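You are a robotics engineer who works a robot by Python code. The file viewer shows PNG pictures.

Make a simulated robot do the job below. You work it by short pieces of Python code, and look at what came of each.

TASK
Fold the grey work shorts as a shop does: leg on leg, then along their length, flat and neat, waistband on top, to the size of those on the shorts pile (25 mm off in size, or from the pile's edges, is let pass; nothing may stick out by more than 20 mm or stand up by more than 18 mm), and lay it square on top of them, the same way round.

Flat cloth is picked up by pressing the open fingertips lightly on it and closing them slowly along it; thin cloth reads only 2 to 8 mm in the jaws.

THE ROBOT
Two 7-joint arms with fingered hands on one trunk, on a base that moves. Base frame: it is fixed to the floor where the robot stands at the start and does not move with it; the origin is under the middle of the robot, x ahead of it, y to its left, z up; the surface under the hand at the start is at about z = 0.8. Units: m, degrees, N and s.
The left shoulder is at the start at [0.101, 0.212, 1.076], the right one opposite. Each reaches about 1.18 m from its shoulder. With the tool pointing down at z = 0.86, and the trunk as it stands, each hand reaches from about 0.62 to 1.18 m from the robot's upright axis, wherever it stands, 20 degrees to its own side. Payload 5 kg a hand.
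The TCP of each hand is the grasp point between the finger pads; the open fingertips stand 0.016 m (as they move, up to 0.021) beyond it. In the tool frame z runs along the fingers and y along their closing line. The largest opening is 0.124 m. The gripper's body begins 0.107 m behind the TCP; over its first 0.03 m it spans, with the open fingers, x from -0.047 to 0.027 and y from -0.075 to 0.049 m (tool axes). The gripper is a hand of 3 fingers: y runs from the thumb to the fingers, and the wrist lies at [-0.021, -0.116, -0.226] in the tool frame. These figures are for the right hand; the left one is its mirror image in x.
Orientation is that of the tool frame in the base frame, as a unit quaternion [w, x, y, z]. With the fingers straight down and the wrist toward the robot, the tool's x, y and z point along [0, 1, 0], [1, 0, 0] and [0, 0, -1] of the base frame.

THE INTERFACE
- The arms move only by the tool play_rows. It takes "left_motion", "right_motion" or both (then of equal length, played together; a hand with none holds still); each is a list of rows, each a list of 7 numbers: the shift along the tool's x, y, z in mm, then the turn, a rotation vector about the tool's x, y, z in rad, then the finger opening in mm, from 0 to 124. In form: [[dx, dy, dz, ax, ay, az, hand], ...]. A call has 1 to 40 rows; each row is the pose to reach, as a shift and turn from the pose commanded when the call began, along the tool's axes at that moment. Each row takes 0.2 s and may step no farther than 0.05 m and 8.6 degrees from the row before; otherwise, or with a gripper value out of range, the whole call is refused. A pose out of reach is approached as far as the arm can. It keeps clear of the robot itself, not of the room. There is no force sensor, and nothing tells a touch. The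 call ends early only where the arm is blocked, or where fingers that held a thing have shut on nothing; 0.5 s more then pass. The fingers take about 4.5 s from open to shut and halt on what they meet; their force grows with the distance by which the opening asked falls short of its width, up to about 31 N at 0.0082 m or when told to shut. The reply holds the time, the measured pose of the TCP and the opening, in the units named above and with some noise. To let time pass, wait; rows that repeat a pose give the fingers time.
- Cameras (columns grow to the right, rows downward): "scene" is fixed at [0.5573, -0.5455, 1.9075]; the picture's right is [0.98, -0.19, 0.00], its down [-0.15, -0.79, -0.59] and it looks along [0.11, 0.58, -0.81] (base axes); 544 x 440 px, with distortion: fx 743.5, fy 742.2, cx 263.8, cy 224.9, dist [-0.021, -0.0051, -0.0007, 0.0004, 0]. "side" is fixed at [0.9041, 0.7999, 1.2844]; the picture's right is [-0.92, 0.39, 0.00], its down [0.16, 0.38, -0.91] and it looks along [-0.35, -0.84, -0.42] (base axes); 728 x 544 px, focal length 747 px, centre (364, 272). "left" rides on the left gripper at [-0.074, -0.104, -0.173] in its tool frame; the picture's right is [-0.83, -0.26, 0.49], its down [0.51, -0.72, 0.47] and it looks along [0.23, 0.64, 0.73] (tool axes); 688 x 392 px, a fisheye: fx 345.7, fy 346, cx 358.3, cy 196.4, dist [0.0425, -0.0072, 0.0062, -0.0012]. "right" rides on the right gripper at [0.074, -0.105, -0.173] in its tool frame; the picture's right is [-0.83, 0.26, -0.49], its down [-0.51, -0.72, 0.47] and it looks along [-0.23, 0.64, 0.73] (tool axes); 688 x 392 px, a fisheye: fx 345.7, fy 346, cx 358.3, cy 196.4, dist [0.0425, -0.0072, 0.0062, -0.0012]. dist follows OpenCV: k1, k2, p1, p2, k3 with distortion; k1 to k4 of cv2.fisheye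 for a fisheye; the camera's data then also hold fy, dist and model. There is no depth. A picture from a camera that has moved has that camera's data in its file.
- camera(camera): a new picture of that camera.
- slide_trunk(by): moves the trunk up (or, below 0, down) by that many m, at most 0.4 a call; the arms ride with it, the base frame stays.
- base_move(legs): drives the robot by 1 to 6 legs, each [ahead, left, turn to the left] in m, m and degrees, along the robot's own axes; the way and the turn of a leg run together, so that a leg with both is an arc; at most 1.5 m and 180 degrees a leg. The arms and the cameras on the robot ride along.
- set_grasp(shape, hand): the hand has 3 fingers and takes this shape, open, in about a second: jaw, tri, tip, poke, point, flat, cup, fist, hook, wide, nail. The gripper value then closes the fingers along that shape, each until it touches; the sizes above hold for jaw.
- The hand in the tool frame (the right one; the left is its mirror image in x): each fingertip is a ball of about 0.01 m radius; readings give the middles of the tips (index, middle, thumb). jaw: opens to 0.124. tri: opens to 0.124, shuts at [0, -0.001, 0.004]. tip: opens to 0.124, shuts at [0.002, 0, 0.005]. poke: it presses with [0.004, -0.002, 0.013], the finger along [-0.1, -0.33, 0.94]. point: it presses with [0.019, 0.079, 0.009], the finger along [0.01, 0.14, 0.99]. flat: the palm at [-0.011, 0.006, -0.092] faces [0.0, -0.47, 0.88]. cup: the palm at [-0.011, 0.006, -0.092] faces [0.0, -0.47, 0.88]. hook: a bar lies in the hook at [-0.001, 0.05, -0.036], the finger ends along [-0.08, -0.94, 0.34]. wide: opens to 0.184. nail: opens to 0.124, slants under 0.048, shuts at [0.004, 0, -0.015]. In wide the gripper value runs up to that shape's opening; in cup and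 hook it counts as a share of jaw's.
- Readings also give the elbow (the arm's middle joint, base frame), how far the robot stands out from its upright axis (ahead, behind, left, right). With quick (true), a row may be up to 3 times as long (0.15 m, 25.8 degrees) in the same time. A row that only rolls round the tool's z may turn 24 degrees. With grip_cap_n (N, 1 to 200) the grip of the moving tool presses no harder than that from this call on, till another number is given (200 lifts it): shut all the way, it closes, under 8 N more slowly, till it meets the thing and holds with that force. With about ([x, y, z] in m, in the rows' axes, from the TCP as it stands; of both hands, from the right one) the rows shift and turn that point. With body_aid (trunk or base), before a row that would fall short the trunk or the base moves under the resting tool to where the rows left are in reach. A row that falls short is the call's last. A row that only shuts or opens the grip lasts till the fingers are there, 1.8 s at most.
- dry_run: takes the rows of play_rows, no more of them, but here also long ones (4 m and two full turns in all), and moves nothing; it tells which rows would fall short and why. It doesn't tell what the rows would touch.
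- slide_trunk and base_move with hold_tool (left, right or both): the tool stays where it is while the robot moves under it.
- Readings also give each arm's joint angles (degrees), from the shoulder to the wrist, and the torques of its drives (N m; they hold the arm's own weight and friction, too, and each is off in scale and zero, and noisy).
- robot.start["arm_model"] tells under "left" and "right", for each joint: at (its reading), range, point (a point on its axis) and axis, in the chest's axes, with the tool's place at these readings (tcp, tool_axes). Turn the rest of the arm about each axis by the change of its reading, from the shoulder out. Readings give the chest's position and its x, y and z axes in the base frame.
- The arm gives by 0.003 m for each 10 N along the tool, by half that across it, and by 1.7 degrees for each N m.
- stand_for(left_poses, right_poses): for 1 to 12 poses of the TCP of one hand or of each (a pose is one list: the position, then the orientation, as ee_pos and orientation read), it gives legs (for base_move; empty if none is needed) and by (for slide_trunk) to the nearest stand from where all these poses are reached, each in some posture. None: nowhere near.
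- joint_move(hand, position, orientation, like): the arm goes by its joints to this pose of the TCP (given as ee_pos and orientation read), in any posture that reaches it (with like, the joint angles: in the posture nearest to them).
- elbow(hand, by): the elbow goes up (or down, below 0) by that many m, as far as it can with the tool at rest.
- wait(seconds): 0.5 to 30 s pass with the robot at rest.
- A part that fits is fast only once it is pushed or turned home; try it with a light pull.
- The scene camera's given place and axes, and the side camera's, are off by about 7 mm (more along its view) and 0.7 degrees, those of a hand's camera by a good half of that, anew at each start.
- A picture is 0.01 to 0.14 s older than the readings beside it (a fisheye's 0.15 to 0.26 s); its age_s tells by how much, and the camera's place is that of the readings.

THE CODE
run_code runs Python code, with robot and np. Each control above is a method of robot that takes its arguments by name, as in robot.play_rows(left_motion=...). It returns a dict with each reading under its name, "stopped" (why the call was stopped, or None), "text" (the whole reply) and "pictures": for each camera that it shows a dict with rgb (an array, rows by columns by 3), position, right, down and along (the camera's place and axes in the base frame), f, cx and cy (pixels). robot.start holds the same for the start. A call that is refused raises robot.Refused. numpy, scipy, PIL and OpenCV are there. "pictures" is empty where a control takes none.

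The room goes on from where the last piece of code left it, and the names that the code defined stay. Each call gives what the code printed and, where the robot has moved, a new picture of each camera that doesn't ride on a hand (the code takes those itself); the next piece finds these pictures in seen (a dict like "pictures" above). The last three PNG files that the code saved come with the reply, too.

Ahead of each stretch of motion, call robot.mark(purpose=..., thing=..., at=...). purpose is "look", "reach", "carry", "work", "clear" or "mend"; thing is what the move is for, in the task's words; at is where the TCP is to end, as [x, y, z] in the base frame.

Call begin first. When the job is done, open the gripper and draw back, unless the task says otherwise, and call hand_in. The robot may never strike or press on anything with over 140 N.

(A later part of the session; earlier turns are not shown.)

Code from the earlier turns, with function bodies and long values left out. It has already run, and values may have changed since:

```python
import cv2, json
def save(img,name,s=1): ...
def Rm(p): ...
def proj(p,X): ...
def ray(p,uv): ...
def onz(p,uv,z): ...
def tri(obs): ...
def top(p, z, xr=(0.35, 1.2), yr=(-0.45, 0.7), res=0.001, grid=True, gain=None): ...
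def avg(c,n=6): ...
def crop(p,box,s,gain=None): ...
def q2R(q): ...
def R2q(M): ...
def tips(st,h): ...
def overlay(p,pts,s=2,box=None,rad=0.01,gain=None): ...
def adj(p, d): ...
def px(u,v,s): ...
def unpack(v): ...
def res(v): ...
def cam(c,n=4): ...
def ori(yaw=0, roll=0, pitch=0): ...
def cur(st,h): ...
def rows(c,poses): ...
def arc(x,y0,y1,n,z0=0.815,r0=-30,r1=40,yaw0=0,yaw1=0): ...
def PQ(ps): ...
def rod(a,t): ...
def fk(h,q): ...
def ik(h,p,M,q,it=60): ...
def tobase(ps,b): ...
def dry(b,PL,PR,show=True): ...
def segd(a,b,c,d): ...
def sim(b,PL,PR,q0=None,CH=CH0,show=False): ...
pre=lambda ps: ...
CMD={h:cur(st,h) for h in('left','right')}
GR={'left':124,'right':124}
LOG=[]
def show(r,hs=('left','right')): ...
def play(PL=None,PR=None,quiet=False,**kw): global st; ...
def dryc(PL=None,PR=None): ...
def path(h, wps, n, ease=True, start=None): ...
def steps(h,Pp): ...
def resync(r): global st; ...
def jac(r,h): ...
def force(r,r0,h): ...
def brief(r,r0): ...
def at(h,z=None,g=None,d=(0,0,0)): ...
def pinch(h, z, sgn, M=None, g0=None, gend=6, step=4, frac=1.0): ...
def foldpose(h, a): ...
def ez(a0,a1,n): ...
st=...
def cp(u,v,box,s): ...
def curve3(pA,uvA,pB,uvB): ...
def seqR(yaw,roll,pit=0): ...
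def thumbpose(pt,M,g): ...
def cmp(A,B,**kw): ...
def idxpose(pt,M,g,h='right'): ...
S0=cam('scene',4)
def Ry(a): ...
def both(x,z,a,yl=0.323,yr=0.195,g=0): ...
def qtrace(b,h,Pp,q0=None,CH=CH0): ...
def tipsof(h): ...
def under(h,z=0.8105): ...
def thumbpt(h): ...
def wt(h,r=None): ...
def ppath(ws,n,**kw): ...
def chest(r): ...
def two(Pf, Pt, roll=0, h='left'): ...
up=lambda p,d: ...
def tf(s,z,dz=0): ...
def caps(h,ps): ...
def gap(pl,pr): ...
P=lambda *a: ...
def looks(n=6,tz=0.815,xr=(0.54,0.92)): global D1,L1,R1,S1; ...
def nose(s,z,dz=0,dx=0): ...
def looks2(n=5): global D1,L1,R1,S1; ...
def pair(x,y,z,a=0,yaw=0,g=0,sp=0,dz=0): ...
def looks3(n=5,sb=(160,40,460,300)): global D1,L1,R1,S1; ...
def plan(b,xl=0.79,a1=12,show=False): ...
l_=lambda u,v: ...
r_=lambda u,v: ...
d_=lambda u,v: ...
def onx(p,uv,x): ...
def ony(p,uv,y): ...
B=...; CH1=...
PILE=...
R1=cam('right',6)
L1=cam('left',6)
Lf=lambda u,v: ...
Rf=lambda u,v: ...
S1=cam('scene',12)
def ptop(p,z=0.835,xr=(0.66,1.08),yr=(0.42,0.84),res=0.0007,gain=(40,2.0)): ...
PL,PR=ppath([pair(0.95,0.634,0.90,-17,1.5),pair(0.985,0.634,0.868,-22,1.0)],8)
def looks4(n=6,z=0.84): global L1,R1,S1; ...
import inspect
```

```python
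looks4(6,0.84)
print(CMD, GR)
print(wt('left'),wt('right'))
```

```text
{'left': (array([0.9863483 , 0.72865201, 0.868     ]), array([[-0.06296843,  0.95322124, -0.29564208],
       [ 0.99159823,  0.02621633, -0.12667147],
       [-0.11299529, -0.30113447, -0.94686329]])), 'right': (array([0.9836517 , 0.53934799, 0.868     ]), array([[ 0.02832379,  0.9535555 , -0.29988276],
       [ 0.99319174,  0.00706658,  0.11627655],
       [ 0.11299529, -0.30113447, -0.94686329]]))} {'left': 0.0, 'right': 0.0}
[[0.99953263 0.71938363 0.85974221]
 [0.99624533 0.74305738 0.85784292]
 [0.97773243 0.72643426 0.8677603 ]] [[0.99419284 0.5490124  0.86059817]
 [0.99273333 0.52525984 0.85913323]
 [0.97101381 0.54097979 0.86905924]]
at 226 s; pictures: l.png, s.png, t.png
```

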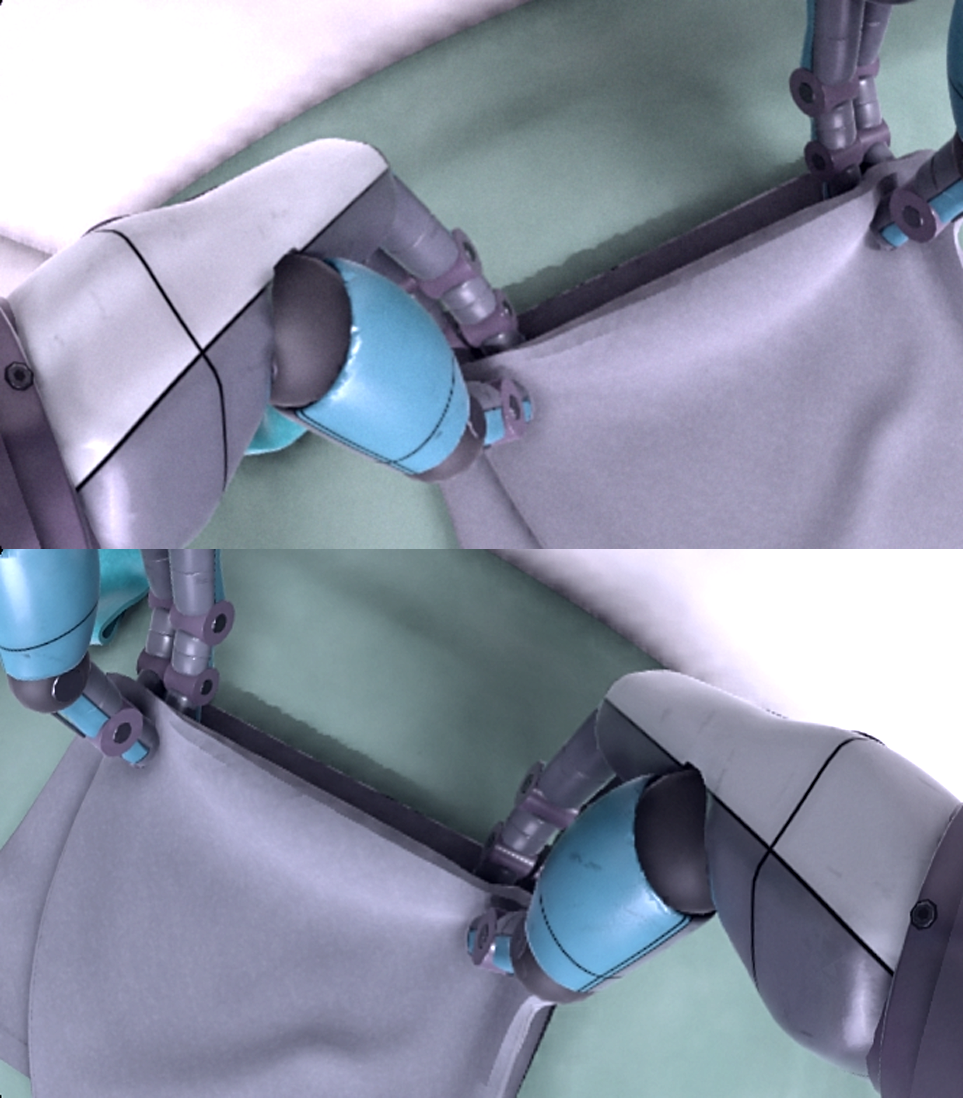

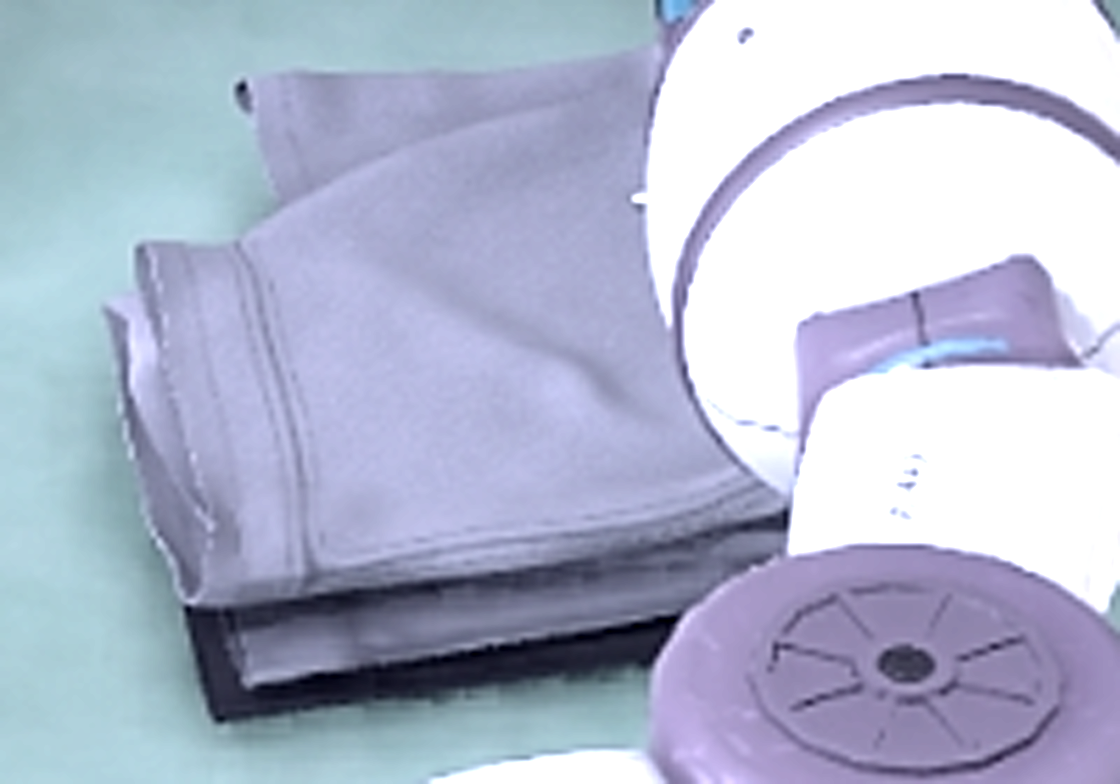

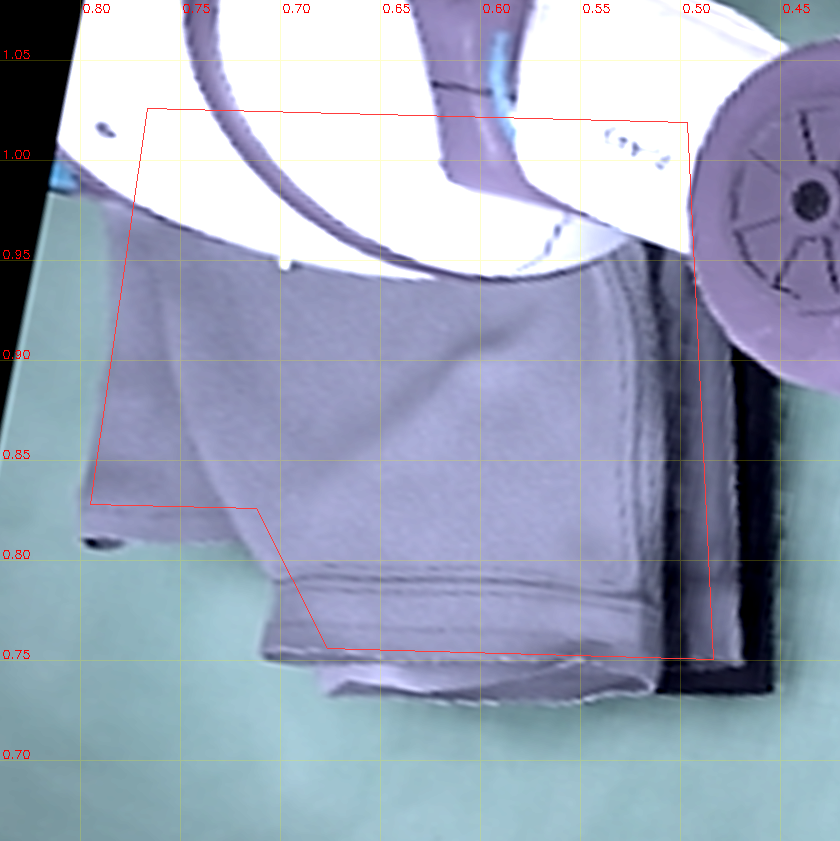

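```python
a=ptop(R1,0.83,xr=(0.80,1.10),yr=(0.42,0.84),res=0.0005,gain=(25,1.9))
b=ptop(L1,0.83,xr=(0.80,1.10),yr=(0.42,0.84),res=0.0005,gain=(25,1.9))
save(np.vstack([a,b]),'t.png')
print(R1['position'],L1['position'],S1['position'])
save(crop(S1,(230,30,300,135),11,gain=(25,1.9)),'s.png')
print(PILE)
```

```text
[0.93732549 0.58747388 1.06970526] [0.94692392 0.67416857 1.06487275] [ 0.55726177 -0.5438234   1.90834751]
{'NR': array([0.75071245, 0.48340148, 0.825     ]), 'FR': array([1.01901652, 0.49632823, 0.826     ]), 'FL': array([1.02582498, 0.76665709, 0.826     ]), 'HEM': array([0.82799804, 0.79523518, 0.82      ]), 'NL': array([0.75600702, 0.67659397, 0.825     ]), 'bNR': array([0.74174295, 0.49106543, 0.803     ]), 'bFR': array([1.00770663, 0.48515072, 0.806     ])}
at 226 s; pictures: t.png, s.png
```

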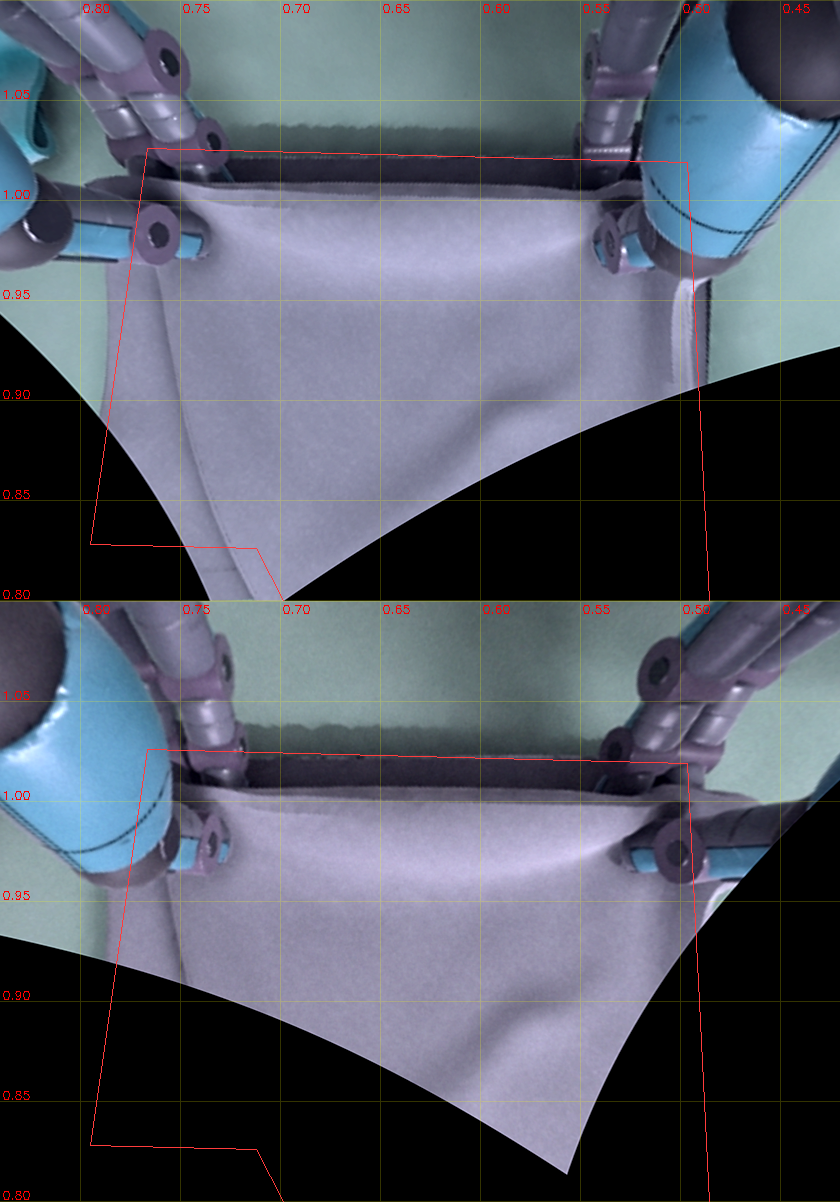

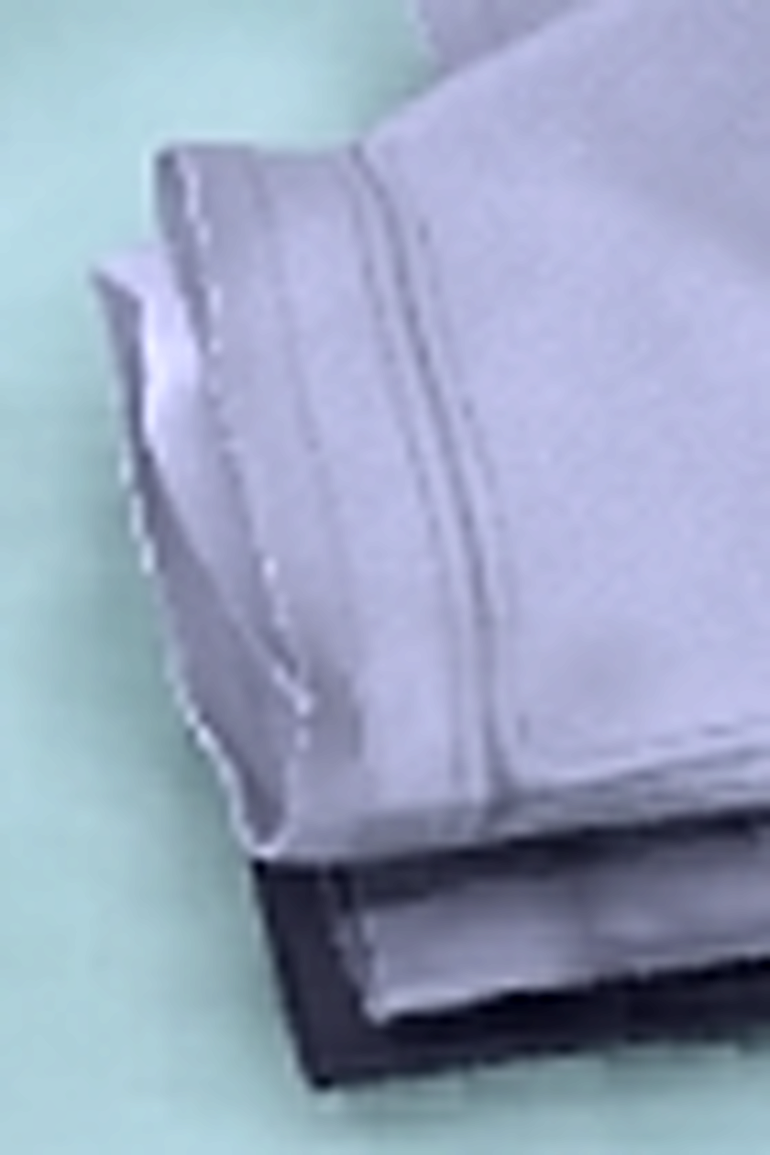

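```python
tg=pair(0.999,0.626,0.857,-20,3.2)
PL,PR=ppath([pair(0.996,0.627,0.866,-21,3.0),tg],6)
print(tg[0][0],tg[1][0]); dryc(PL,PR)
robot.mark(purpose='carry',thing='folded grey work shorts, square onto the shorts pile',at=[float(v) for v in tg[1][0]])
r=play(PL,PR)
looks4(6,0.84)
```

```text
[0.99671382 0.72063401 0.857     ] [1.00128618 0.53136599 0.857     ]
dry: every row is in reach
t 227.4 stopped None base [0.2127, 0.1032, 21.5] chest [0.27, 0.1259, 1.1993]
left [0.9967 0.7203 0.8576] err mm [-0.  -0.3  0.6] deg [-0.2  0.3 -0.1] open 0.009 elbow [0.512, 0.701, 1.183]
   tips [[-0.0089, 0.0144, 0.0039], [0.015, 0.0125, 0.0037], [-0.0014, -0.0086, 0.0019]] q [121.2, 33.3, -105.0, 52.0, 106.3, -57.4, 0.3] tau [49.09, 2.88, 15.6, -4.27, 0.23, 0.77, -0.29]
right [1.0013 0.532  0.8578] err mm [0.  0.6 0.8] deg [-0.   0.2 -0.1] open 0.0092 elbow [0.8271, 0.062, 1.167]
   tips [[0.0087, 0.0123, 0.0043], [-0.0146, 0.0115, 0.0039], [0.001, -0.0124, 0.0023]] q [118.8, 10.6, -98.2, 67.0, -108.8, 71.4, -96.5] tau [63.96, 3.53, 14.82, 0.32, -0.83, 0.35, -0.19]
at 227 s; pictures: scene, side, l.png, s.png, t.png
```

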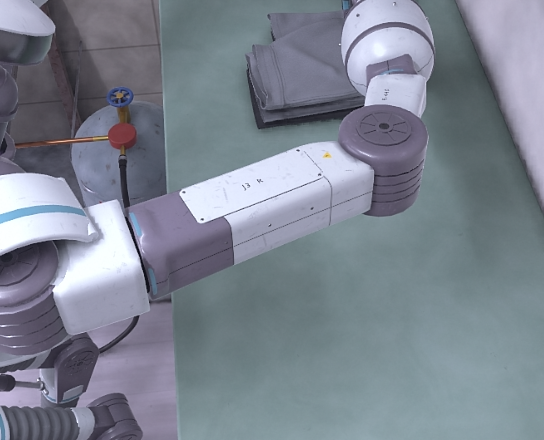

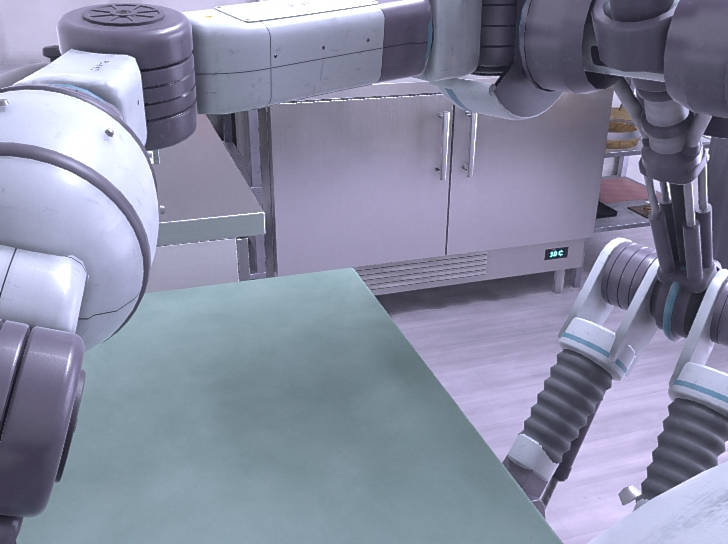

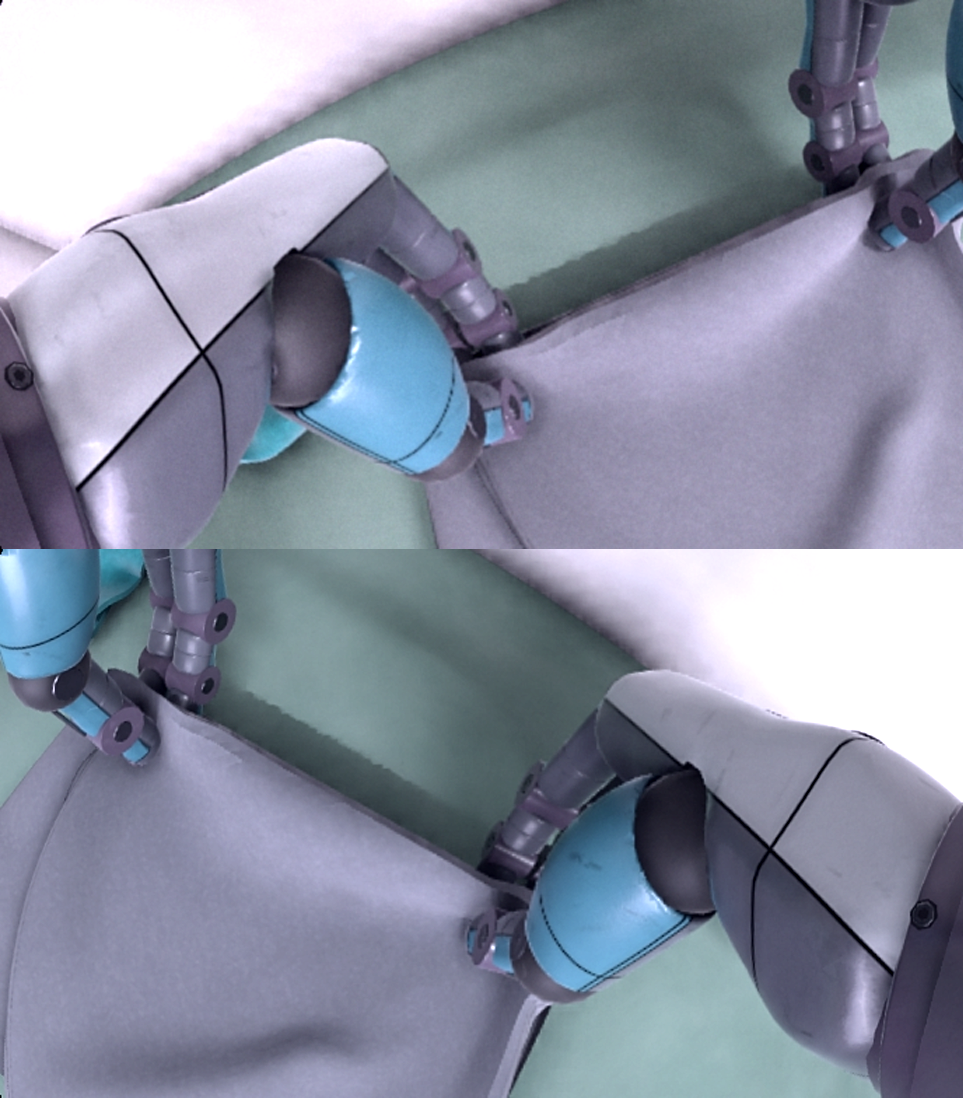

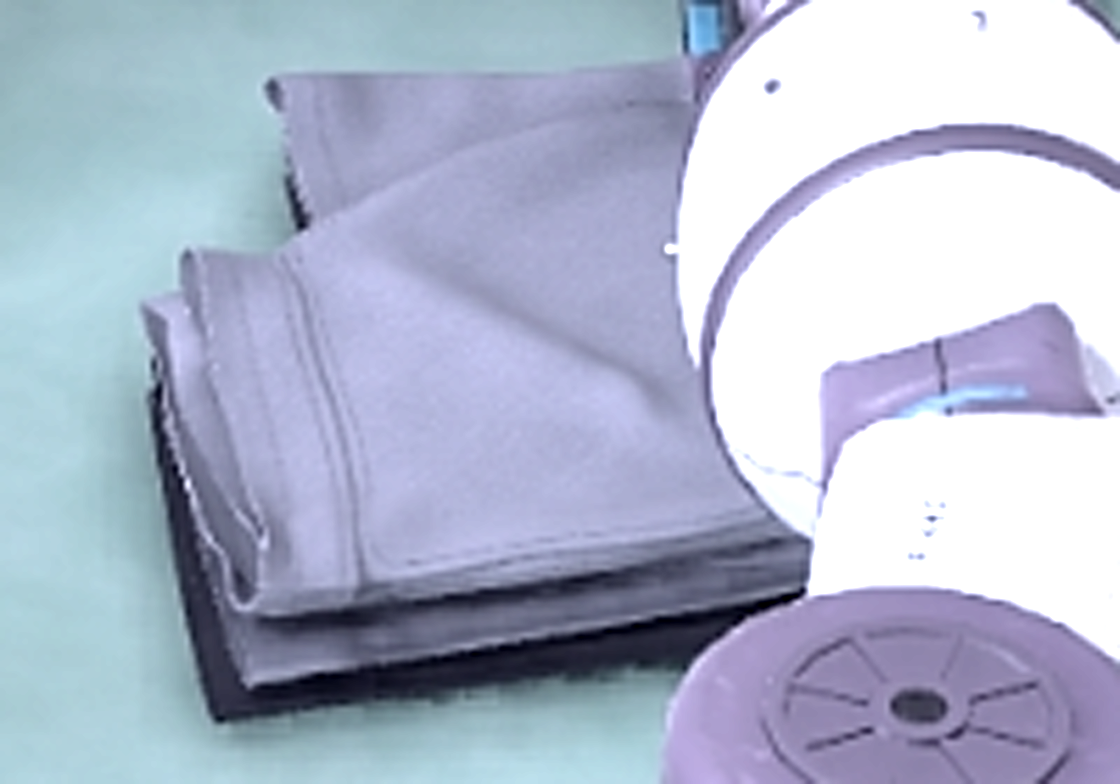

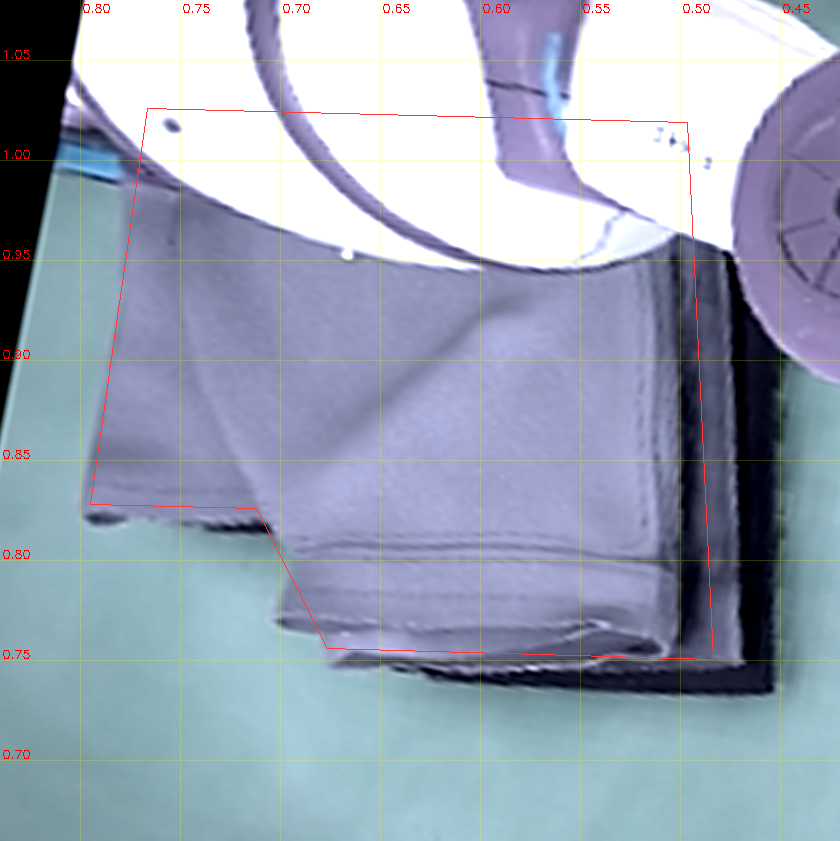

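```python
a=ptop(R1,0.83,xr=(0.80,1.10),yr=(0.42,0.84),res=0.0005,gain=(25,1.9))
b=ptop(L1,0.83,xr=(0.80,1.10),yr=(0.42,0.84),res=0.0005,gain=(25,1.9))
save(np.vstack([a,b]),'t.png')
print(wt('left'),wt('right'))
for r_ in LOG[-60:]:
    pass
import collections
tab={}
for r_ in LOG:
    for h in('left','right'):
        try:
            tab[(h,round(r_[h+'_opening']*1000) if h+'_opening' in r_ else None)]=np.round(np.array(r_[h+'_fingertips'])*1000).tolist()
        except Exception as e: pass
print(list(st.keys()))
for k in sorted(tab,key=lambda k:(k[0],k[1] or 0)): print(k,tab[k])
```

```text
[[1.01035232 0.71183207 0.85099028]
 [1.00629081 0.73536804 0.84888734]
 [0.98807816 0.71813118 0.85830009]] [[1.0118527  0.54161746 0.85134904]
 [1.01145317 0.5183949  0.84928916]
 [0.98873406 0.53271871 0.85907694]]
['stopped', 'text', 'time', 'left_ee_pos', 'left_orientation', 'left_opening', 'left_shape', 'left_fingertips', 'left_joint angles', 'left_joint torques', 'left_elbow', 'right_ee_pos', 'right_orientation', 'right_opening', 'right_shape', 'right_fingertips', 'right_joint angles', 'right_joint torques', 'right_elbow', "left joints allow a turn about the tool's z of", "right joints allow a turn about the tool's z of", 'trunk travel left (down, up)', 'robot x, y, heading', 'stands out', 'chest position', 'chest axes', 'pictures']
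('left', 0) [[-9.0, 7.0, 5.0], [15.0, 7.0, 3.0], [1.0, -12.0, 3.0]]
('left', 2) [[-8.0, 10.0, 5.0], [15.0, 10.0, 4.0], [0.0, -8.0, 3.0]]
('left', 3) [[-8.0, 9.0, 5.0], [15.0, 9.0, 4.0], [0.0, -10.0, 3.0]]
('left', 5) [[-7.0, 12.0, 4.0], [15.0, 8.0, 2.0], [1.0, -5.0, 1.0]]
('left', 6) [[-11.0, 11.0, 4.0], [15.0, 10.0, 2.0], [-2.0, -5.0, -0.0]]
('left', 7) [[-10.0, 12.0, 4.0], [15.0, 13.0, 5.0], [-1.0, -9.0, 2.0]]
('left', 9) [[-9.0, 14.0, 4.0], [15.0, 12.0, 4.0], [-1.0, -9.0, 2.0]]
('left', 10) [[-9.0, 13.0, 4.0], [15.0, 14.0, 4.0], [-2.0, -7.0, 1.0]]
('left', 11) [[-8.0, 13.0, 4.0], [16.0, 14.0, 5.0], [-1.0, -15.0, 3.0]]
('left', 13) [[-8.0, 15.0, 3.0], [14.0, 16.0, 4.0], [-1.0, -10.0, 2.0]]
('left', 18) [[-9.0, 14.0, 4.0], [14.0, 18.0, 4.0], [-2.0, -13.0, 2.0]]
('left', 22) [[-8.0, 20.0, 5.0], [16.0, 20.0, 5.0], [-0.0, -21.0, 3.0]]
('left', 26) [[-9.0, 19.0, 2.0], [15.0, 23.0, 3.0], [-0.0, -13.0, 1.0]]
('left', 32) [[-8.0, 20.0, 4.0], [15.0, 26.0, 4.0], [-1.0, -17.0, 1.0]]
('left', 37) [[-7.0, 28.0, 5.0], [15.0, 28.0, 5.0], [0.0, -29.0, 3.0]]
('left', 44) [[-9.0, 30.0, 6.0], [15.0, 33.0, 5.0], [-0.0, -32.0, 3.0]]
('left', 48) [[-9.0, 34.0, 6.0], [14.0, 34.0, 5.0], [-0.0, -35.0, 4.0]]
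('left', 49) [[-9.0, 34.0, 6.0], [16.0, 35.0, 6.0], [-0.0, -35.0, 4.0]]
('left', 50) [[-9.0, 34.0, 6.0], [16.0, 34.0, 5.0], [0.0, -35.0, 4.0]]
('left', 51) [[-8.0, 36.0, 5.0], [15.0, 34.0, 5.0], [0.0, -37.0, 3.0]]
('left', 53) [[-8.0, 35.0, 5.0], [16.0, 36.0, 5.0], [-1.0, -37.0, 4.0]]
('left', 60) [[-9.0, 39.0, 5.0], [15.0, 40.0, 4.0], [0.0, -41.0, 3.0]]
('left', 61) [[-8.0, 40.0, 5.0], [15.0, 41.0, 4.0], [-0.0, -42.0, 3.0]]
('left', 79) [[-8.0, 50.0, 5.0], [15.0, 50.0, 5.0], [0.0, -51.0, 3.0]]
('right', 1) [[9.0, 8.0, 5.0], [-15.0, 7.0, 3.0], [0.0, -11.0, 3.0]]
('right', 3) [[9.0, 11.0, 5.0], [-16.0, 11.0, 5.0], [0.0, -12.0, 2.0]]
('right', 4) [[9.0, 11.0, 5.0], [-16.0, 11.0, 5.0], [-0.0, -13.0, 3.0]]
('right', 5) [[9.0, 11.0, 5.0], [-14.0, 11.0, 4.0], [0.0, -13.0, 3.0]]
('right', 6) [[5.0, 12.0, 4.0], [-16.0, 10.0, 2.0], [-2.0, -6.0, 0.0]]
('right', 7) [[8.0, 11.0, 4.0], [-15.0, 11.0, 4.0], [1.0, -9.0, 2.0]]
('right', 9) [[9.0, 12.0, 4.0], [-15.0, 12.0, 4.0], [1.0, -12.0, 2.0]]
('right', 10) [[9.0, 12.0, 4.0], [-16.0, 12.0, 4.0], [1.0, -12.0, 2.0]]
('right', 28) [[9.0, 18.0, 4.0], [-16.0, 21.0, 5.0], [1.0, -21.0, 2.0]]
('right', 29) [[8.0, 22.0, 4.0], [-16.0, 23.0, 5.0], [0.0, -22.0, 3.0]]
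('right', 39) [[9.0, 29.0, 6.0], [-16.0, 28.0, 5.0], [0.0, -30.0, 3.0]]
('right', 48) [[8.0, 35.0, 4.0], [-15.0, 35.0, 6.0], [-1.0, -35.0, 4.0]]
('right', 49) [[9.0, 34.0, 5.0], [-15.0, 35.0, 4.0], [1.0, -33.0, 2.0]]
('right', 50) [[8.0, 35.0, 4.0], [-16.0, 35.0, 5.0], [1.0, -36.0, 4.0]]
('right', 51) [[9.0, 34.0, 5.0], [-16.0, 35.0, 5.0], [-0.0, -35.0, 3.0]]
('right', 56) [[8.0, 37.0, 5.0], [-15.0, 37.0, 5.0], [0.0, -38.0, 3.0]]
('right', 60) [[8.0, 40.0, 6.0], [-15.0, 39.0, 5.0], [0.0, -41.0, 3.0]]
('right', 70) [[9.0, 44.0, 6.0], [-16.0, 45.0, 5.0], [-1.0, -46.0, 5.0]]
('right', 81) [[8.0, 50.0, 5.0], [-15.0, 50.0, 6.0], [0.0, -50.0, 4.0]]
('right', 89) [[9.0, 54.0, 5.0], [-16.0, 54.0, 6.0], [1.0, -56.0, 4.0]]
('right', 113) [[8.0, 64.0, 5.0], [-15.0, 75.0, 4.0], [1.0, -73.0, 0.0]]
at 227 s; pictures: t.png
```

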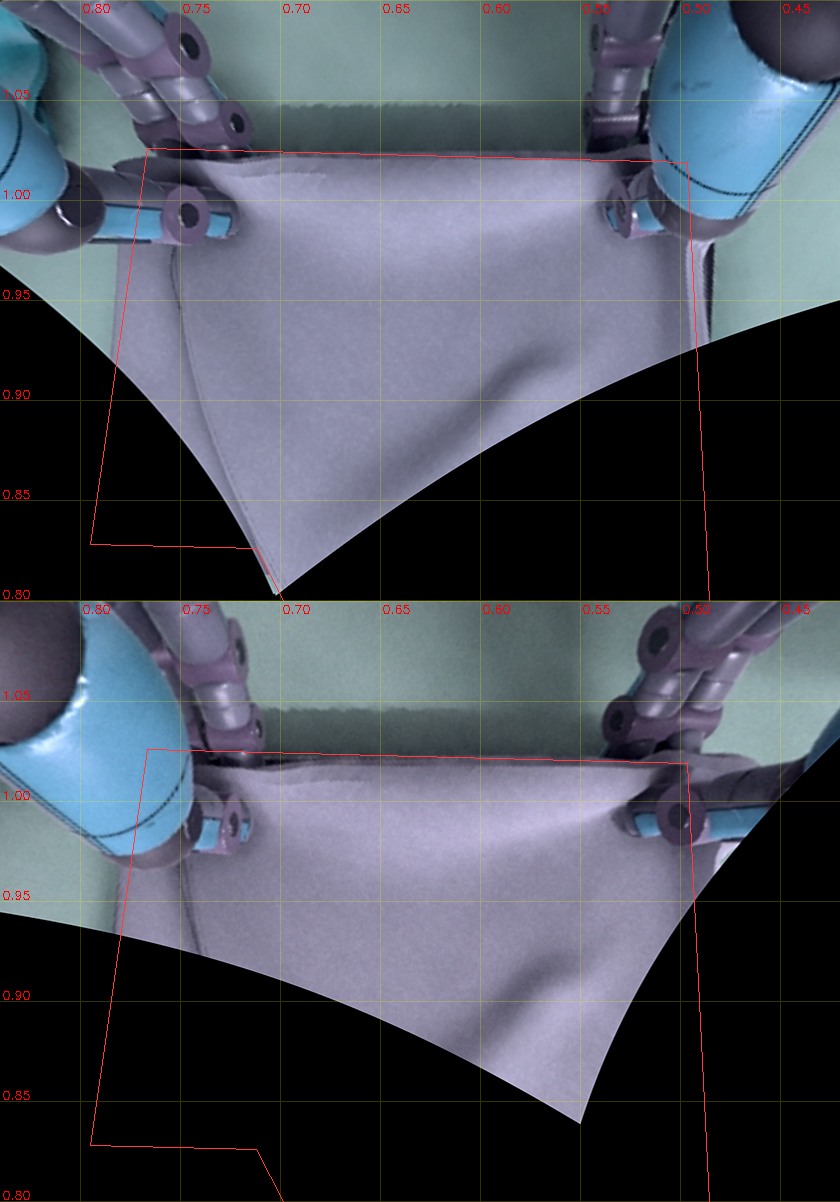

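```python
PL=[];PR=[]
seq=[(0,0,14),(0.001,0.001,19),(0.003,0.002,24),(0.005,0.003,29),(0.008,0.004,34),(0.011,0.006,39),(0.014,0.008,44),(0.018,0.011,48),(0.021,0.016,50),(0.023,0.026,50),(0.023,0.042,50),(0.021,0.06,50),(0.017,0.075,50)]
for i,(dx,dz,g) in enumerate(seq):
    a=-20+max(0,i-9)*2.5
    l,r_=pair(0.999+dx,0.626,0.857+dz,a,3.2,g);PL.append(l);PR.append(r_)
dryc(PL,PR)
robot.mark(purpose='clear',thing='folded grey work shorts on the shorts pile',at=[float(v) for v in PR[-1][0]])
r=play(PL,PR)
looks4(6,0.84)
```

```text
dry: every row is in reach
t 231.2 stopped None base [0.2127, 0.1033, 21.5] chest [0.2711, 0.1266, 1.1992]
left [1.0143 0.721  0.9307] err mm [ 0.6  0.4 -1.3] deg [-0.1  0.1 -0.2] open 0.0495 elbow [0.489, 0.718, 1.2129]
   tips [[-0.0087, 0.035, 0.0051], [0.0164, 0.0342, 0.0057], [0.0001, -0.0366, 0.0042]] q [125.3, 36.6, -103.2, 57.8, 104.2, -54.1, 2.9] tau [50.14, 1.82, 17.6, -3.49, 0.34, 1.08, -0.17]
right [1.0184 0.5319 0.9314] err mm [ 0.1  0.5 -0.6] deg [-0.2  0.3 -0.1] open 0.0483 elbow [0.8289, 0.0539, 1.2118]
   tips [[0.0101, 0.0346, 0.0048], [-0.0154, 0.0338, 0.0053], [-0.0002, -0.0363, 0.0033]] q [124.2, 11.7, -98.5, 71.0, -112.4, 73.4, -93.7] tau [62.74, 3.93, 15.55, -0.58, -0.79, 0.01, -0.04]
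at 231 s; pictures: scene, side, l.png, s.png, t.png
```

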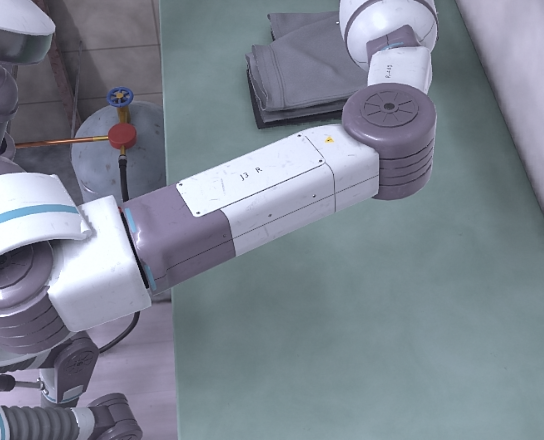

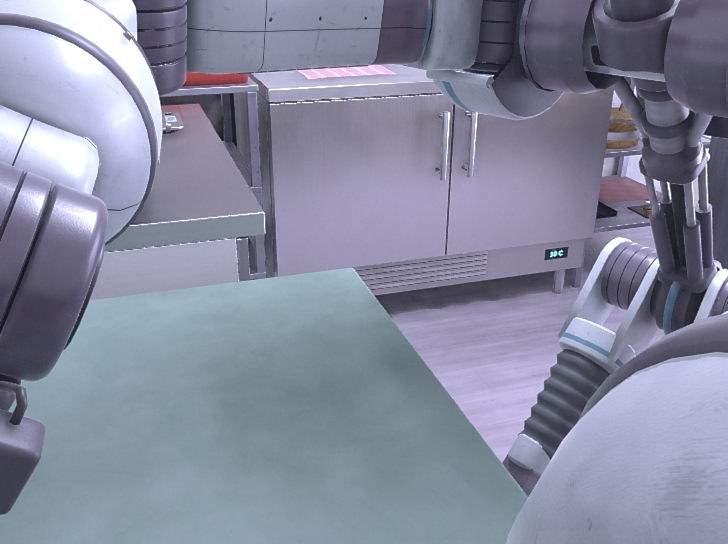

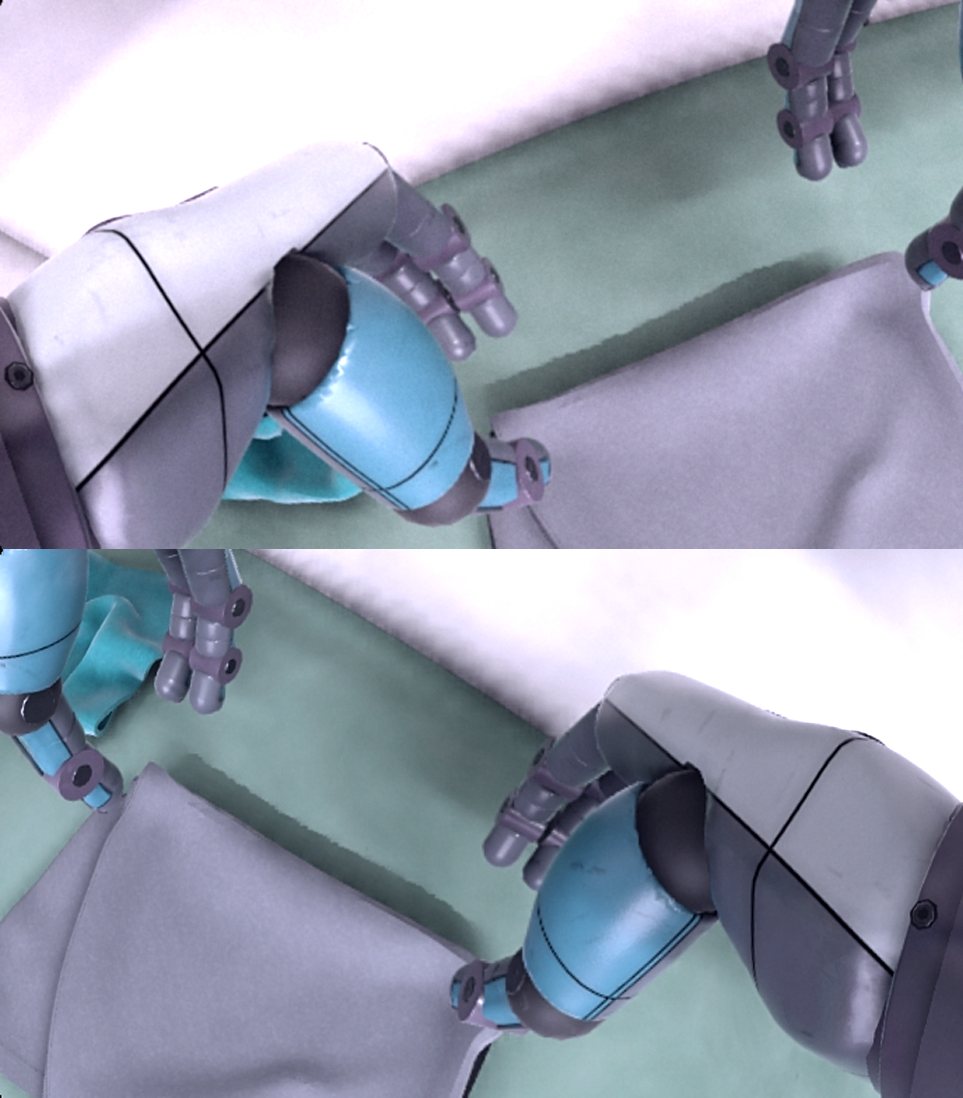

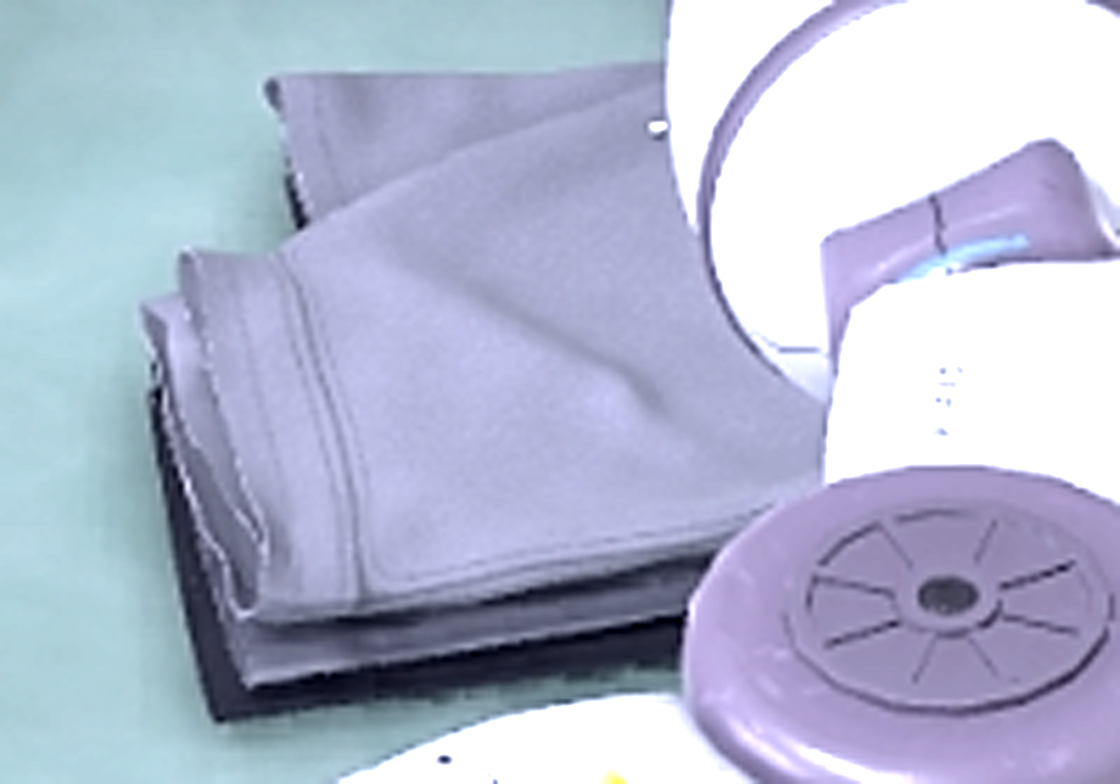

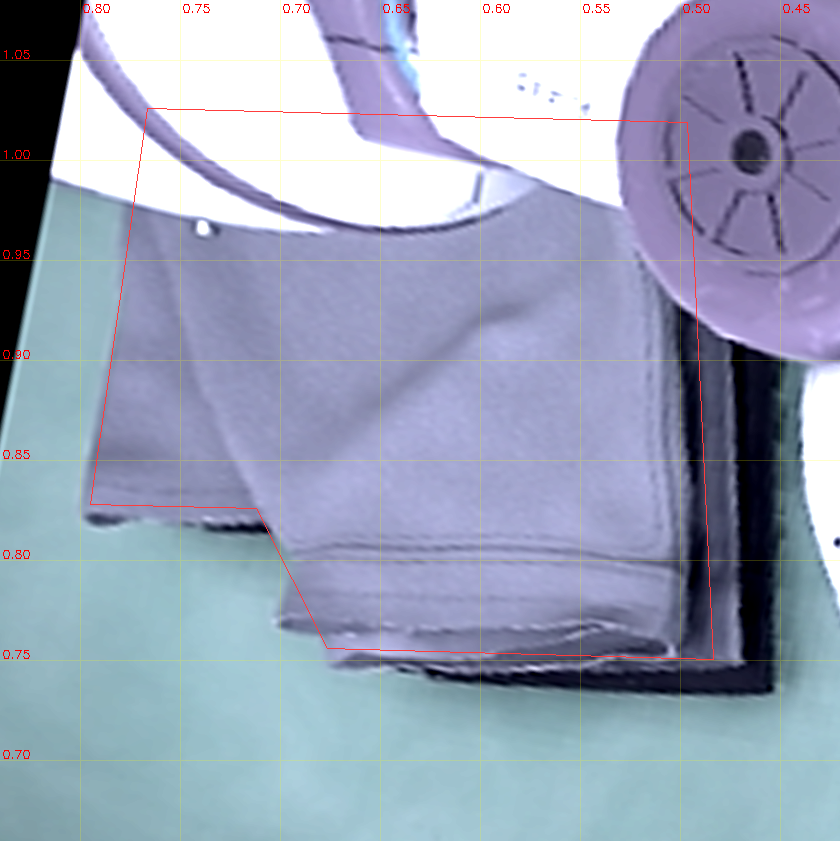

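```python
R1=cam('right',16);L1=cam('left',16);S1=cam('scene',16)
R2,L2,S2=R1,L1,S1
a=ptop(R1,0.85,xr=(0.80,1.10),yr=(0.42,0.84),res=0.0005,gain=(45,2.6))
b=ptop(L1,0.85,xr=(0.80,1.10),yr=(0.42,0.84),res=0.0005,gain=(45,2.6))
save(np.vstack([a,b]),'t.png')
print(R1['position'],L1['position'])
save(np.vstack([np.hstack([crop(L1,(600,160,688,260),5.5,gain=(45,2.6)),crop(L1,(330,270,418,370),5.5,gain=(45,2.6))]),np.hstack([crop(R1,(300,270,388,370),5.5,gain=(45,2.6)),crop(R1,(60,130,148,230),5.5,gain=(45,2.6))])]),'l.png')
```

```text
[0.93954185 0.57653081 1.12338654] [0.94508152 0.66438061 1.11938439]
at 231 s; pictures: t.png, l.png
```

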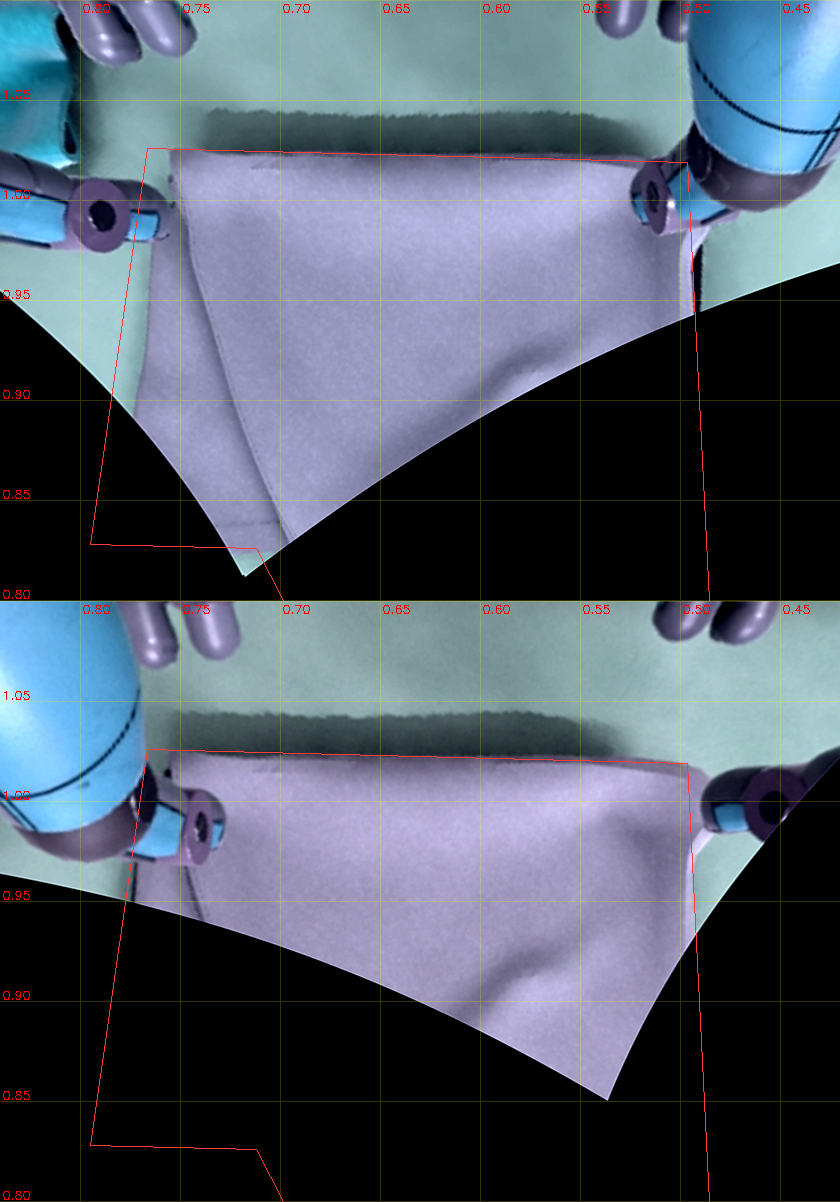

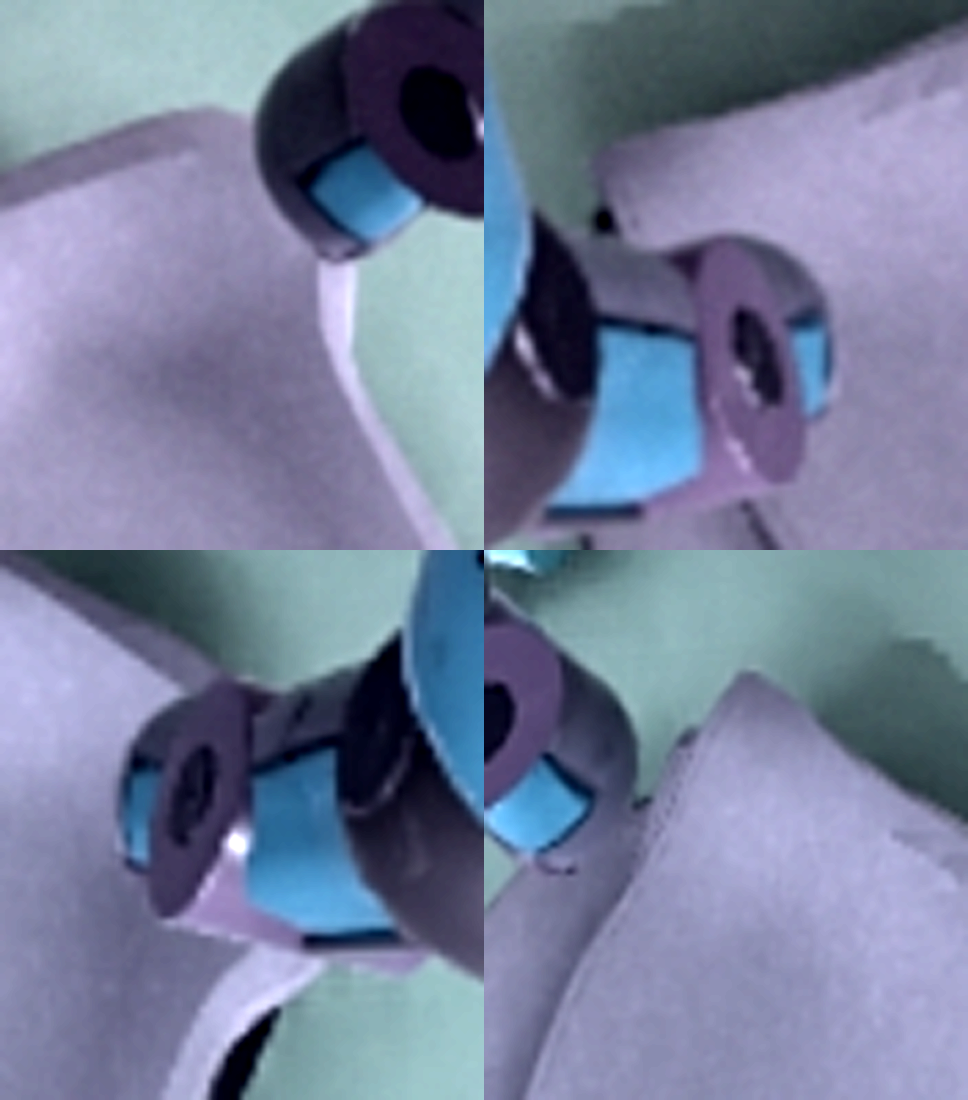

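```python
PL=path('left',[(P(0.93,0.715,0.955),ori(0,0,-6),30),(P(0.86,0.70,0.965),ori(0,0,0),10)],10)
PR=path('right',[(P(1.02,0.42,0.96),ori(3,0,-10),48),(P(1.02,0.18,0.97),ori(3,0,-5),48)],10)
dryc(PL,PR)
try:
    print(sim(B,PL,PR,CH=CH1))
except Exception as e: print(e)
```

```text
dry: every row is in reach
Lerr 0.000 Lmarg 45 Rerr 0.000 Rmarg 33 dist 0.10
at 231 s; pictures: scene, side
```

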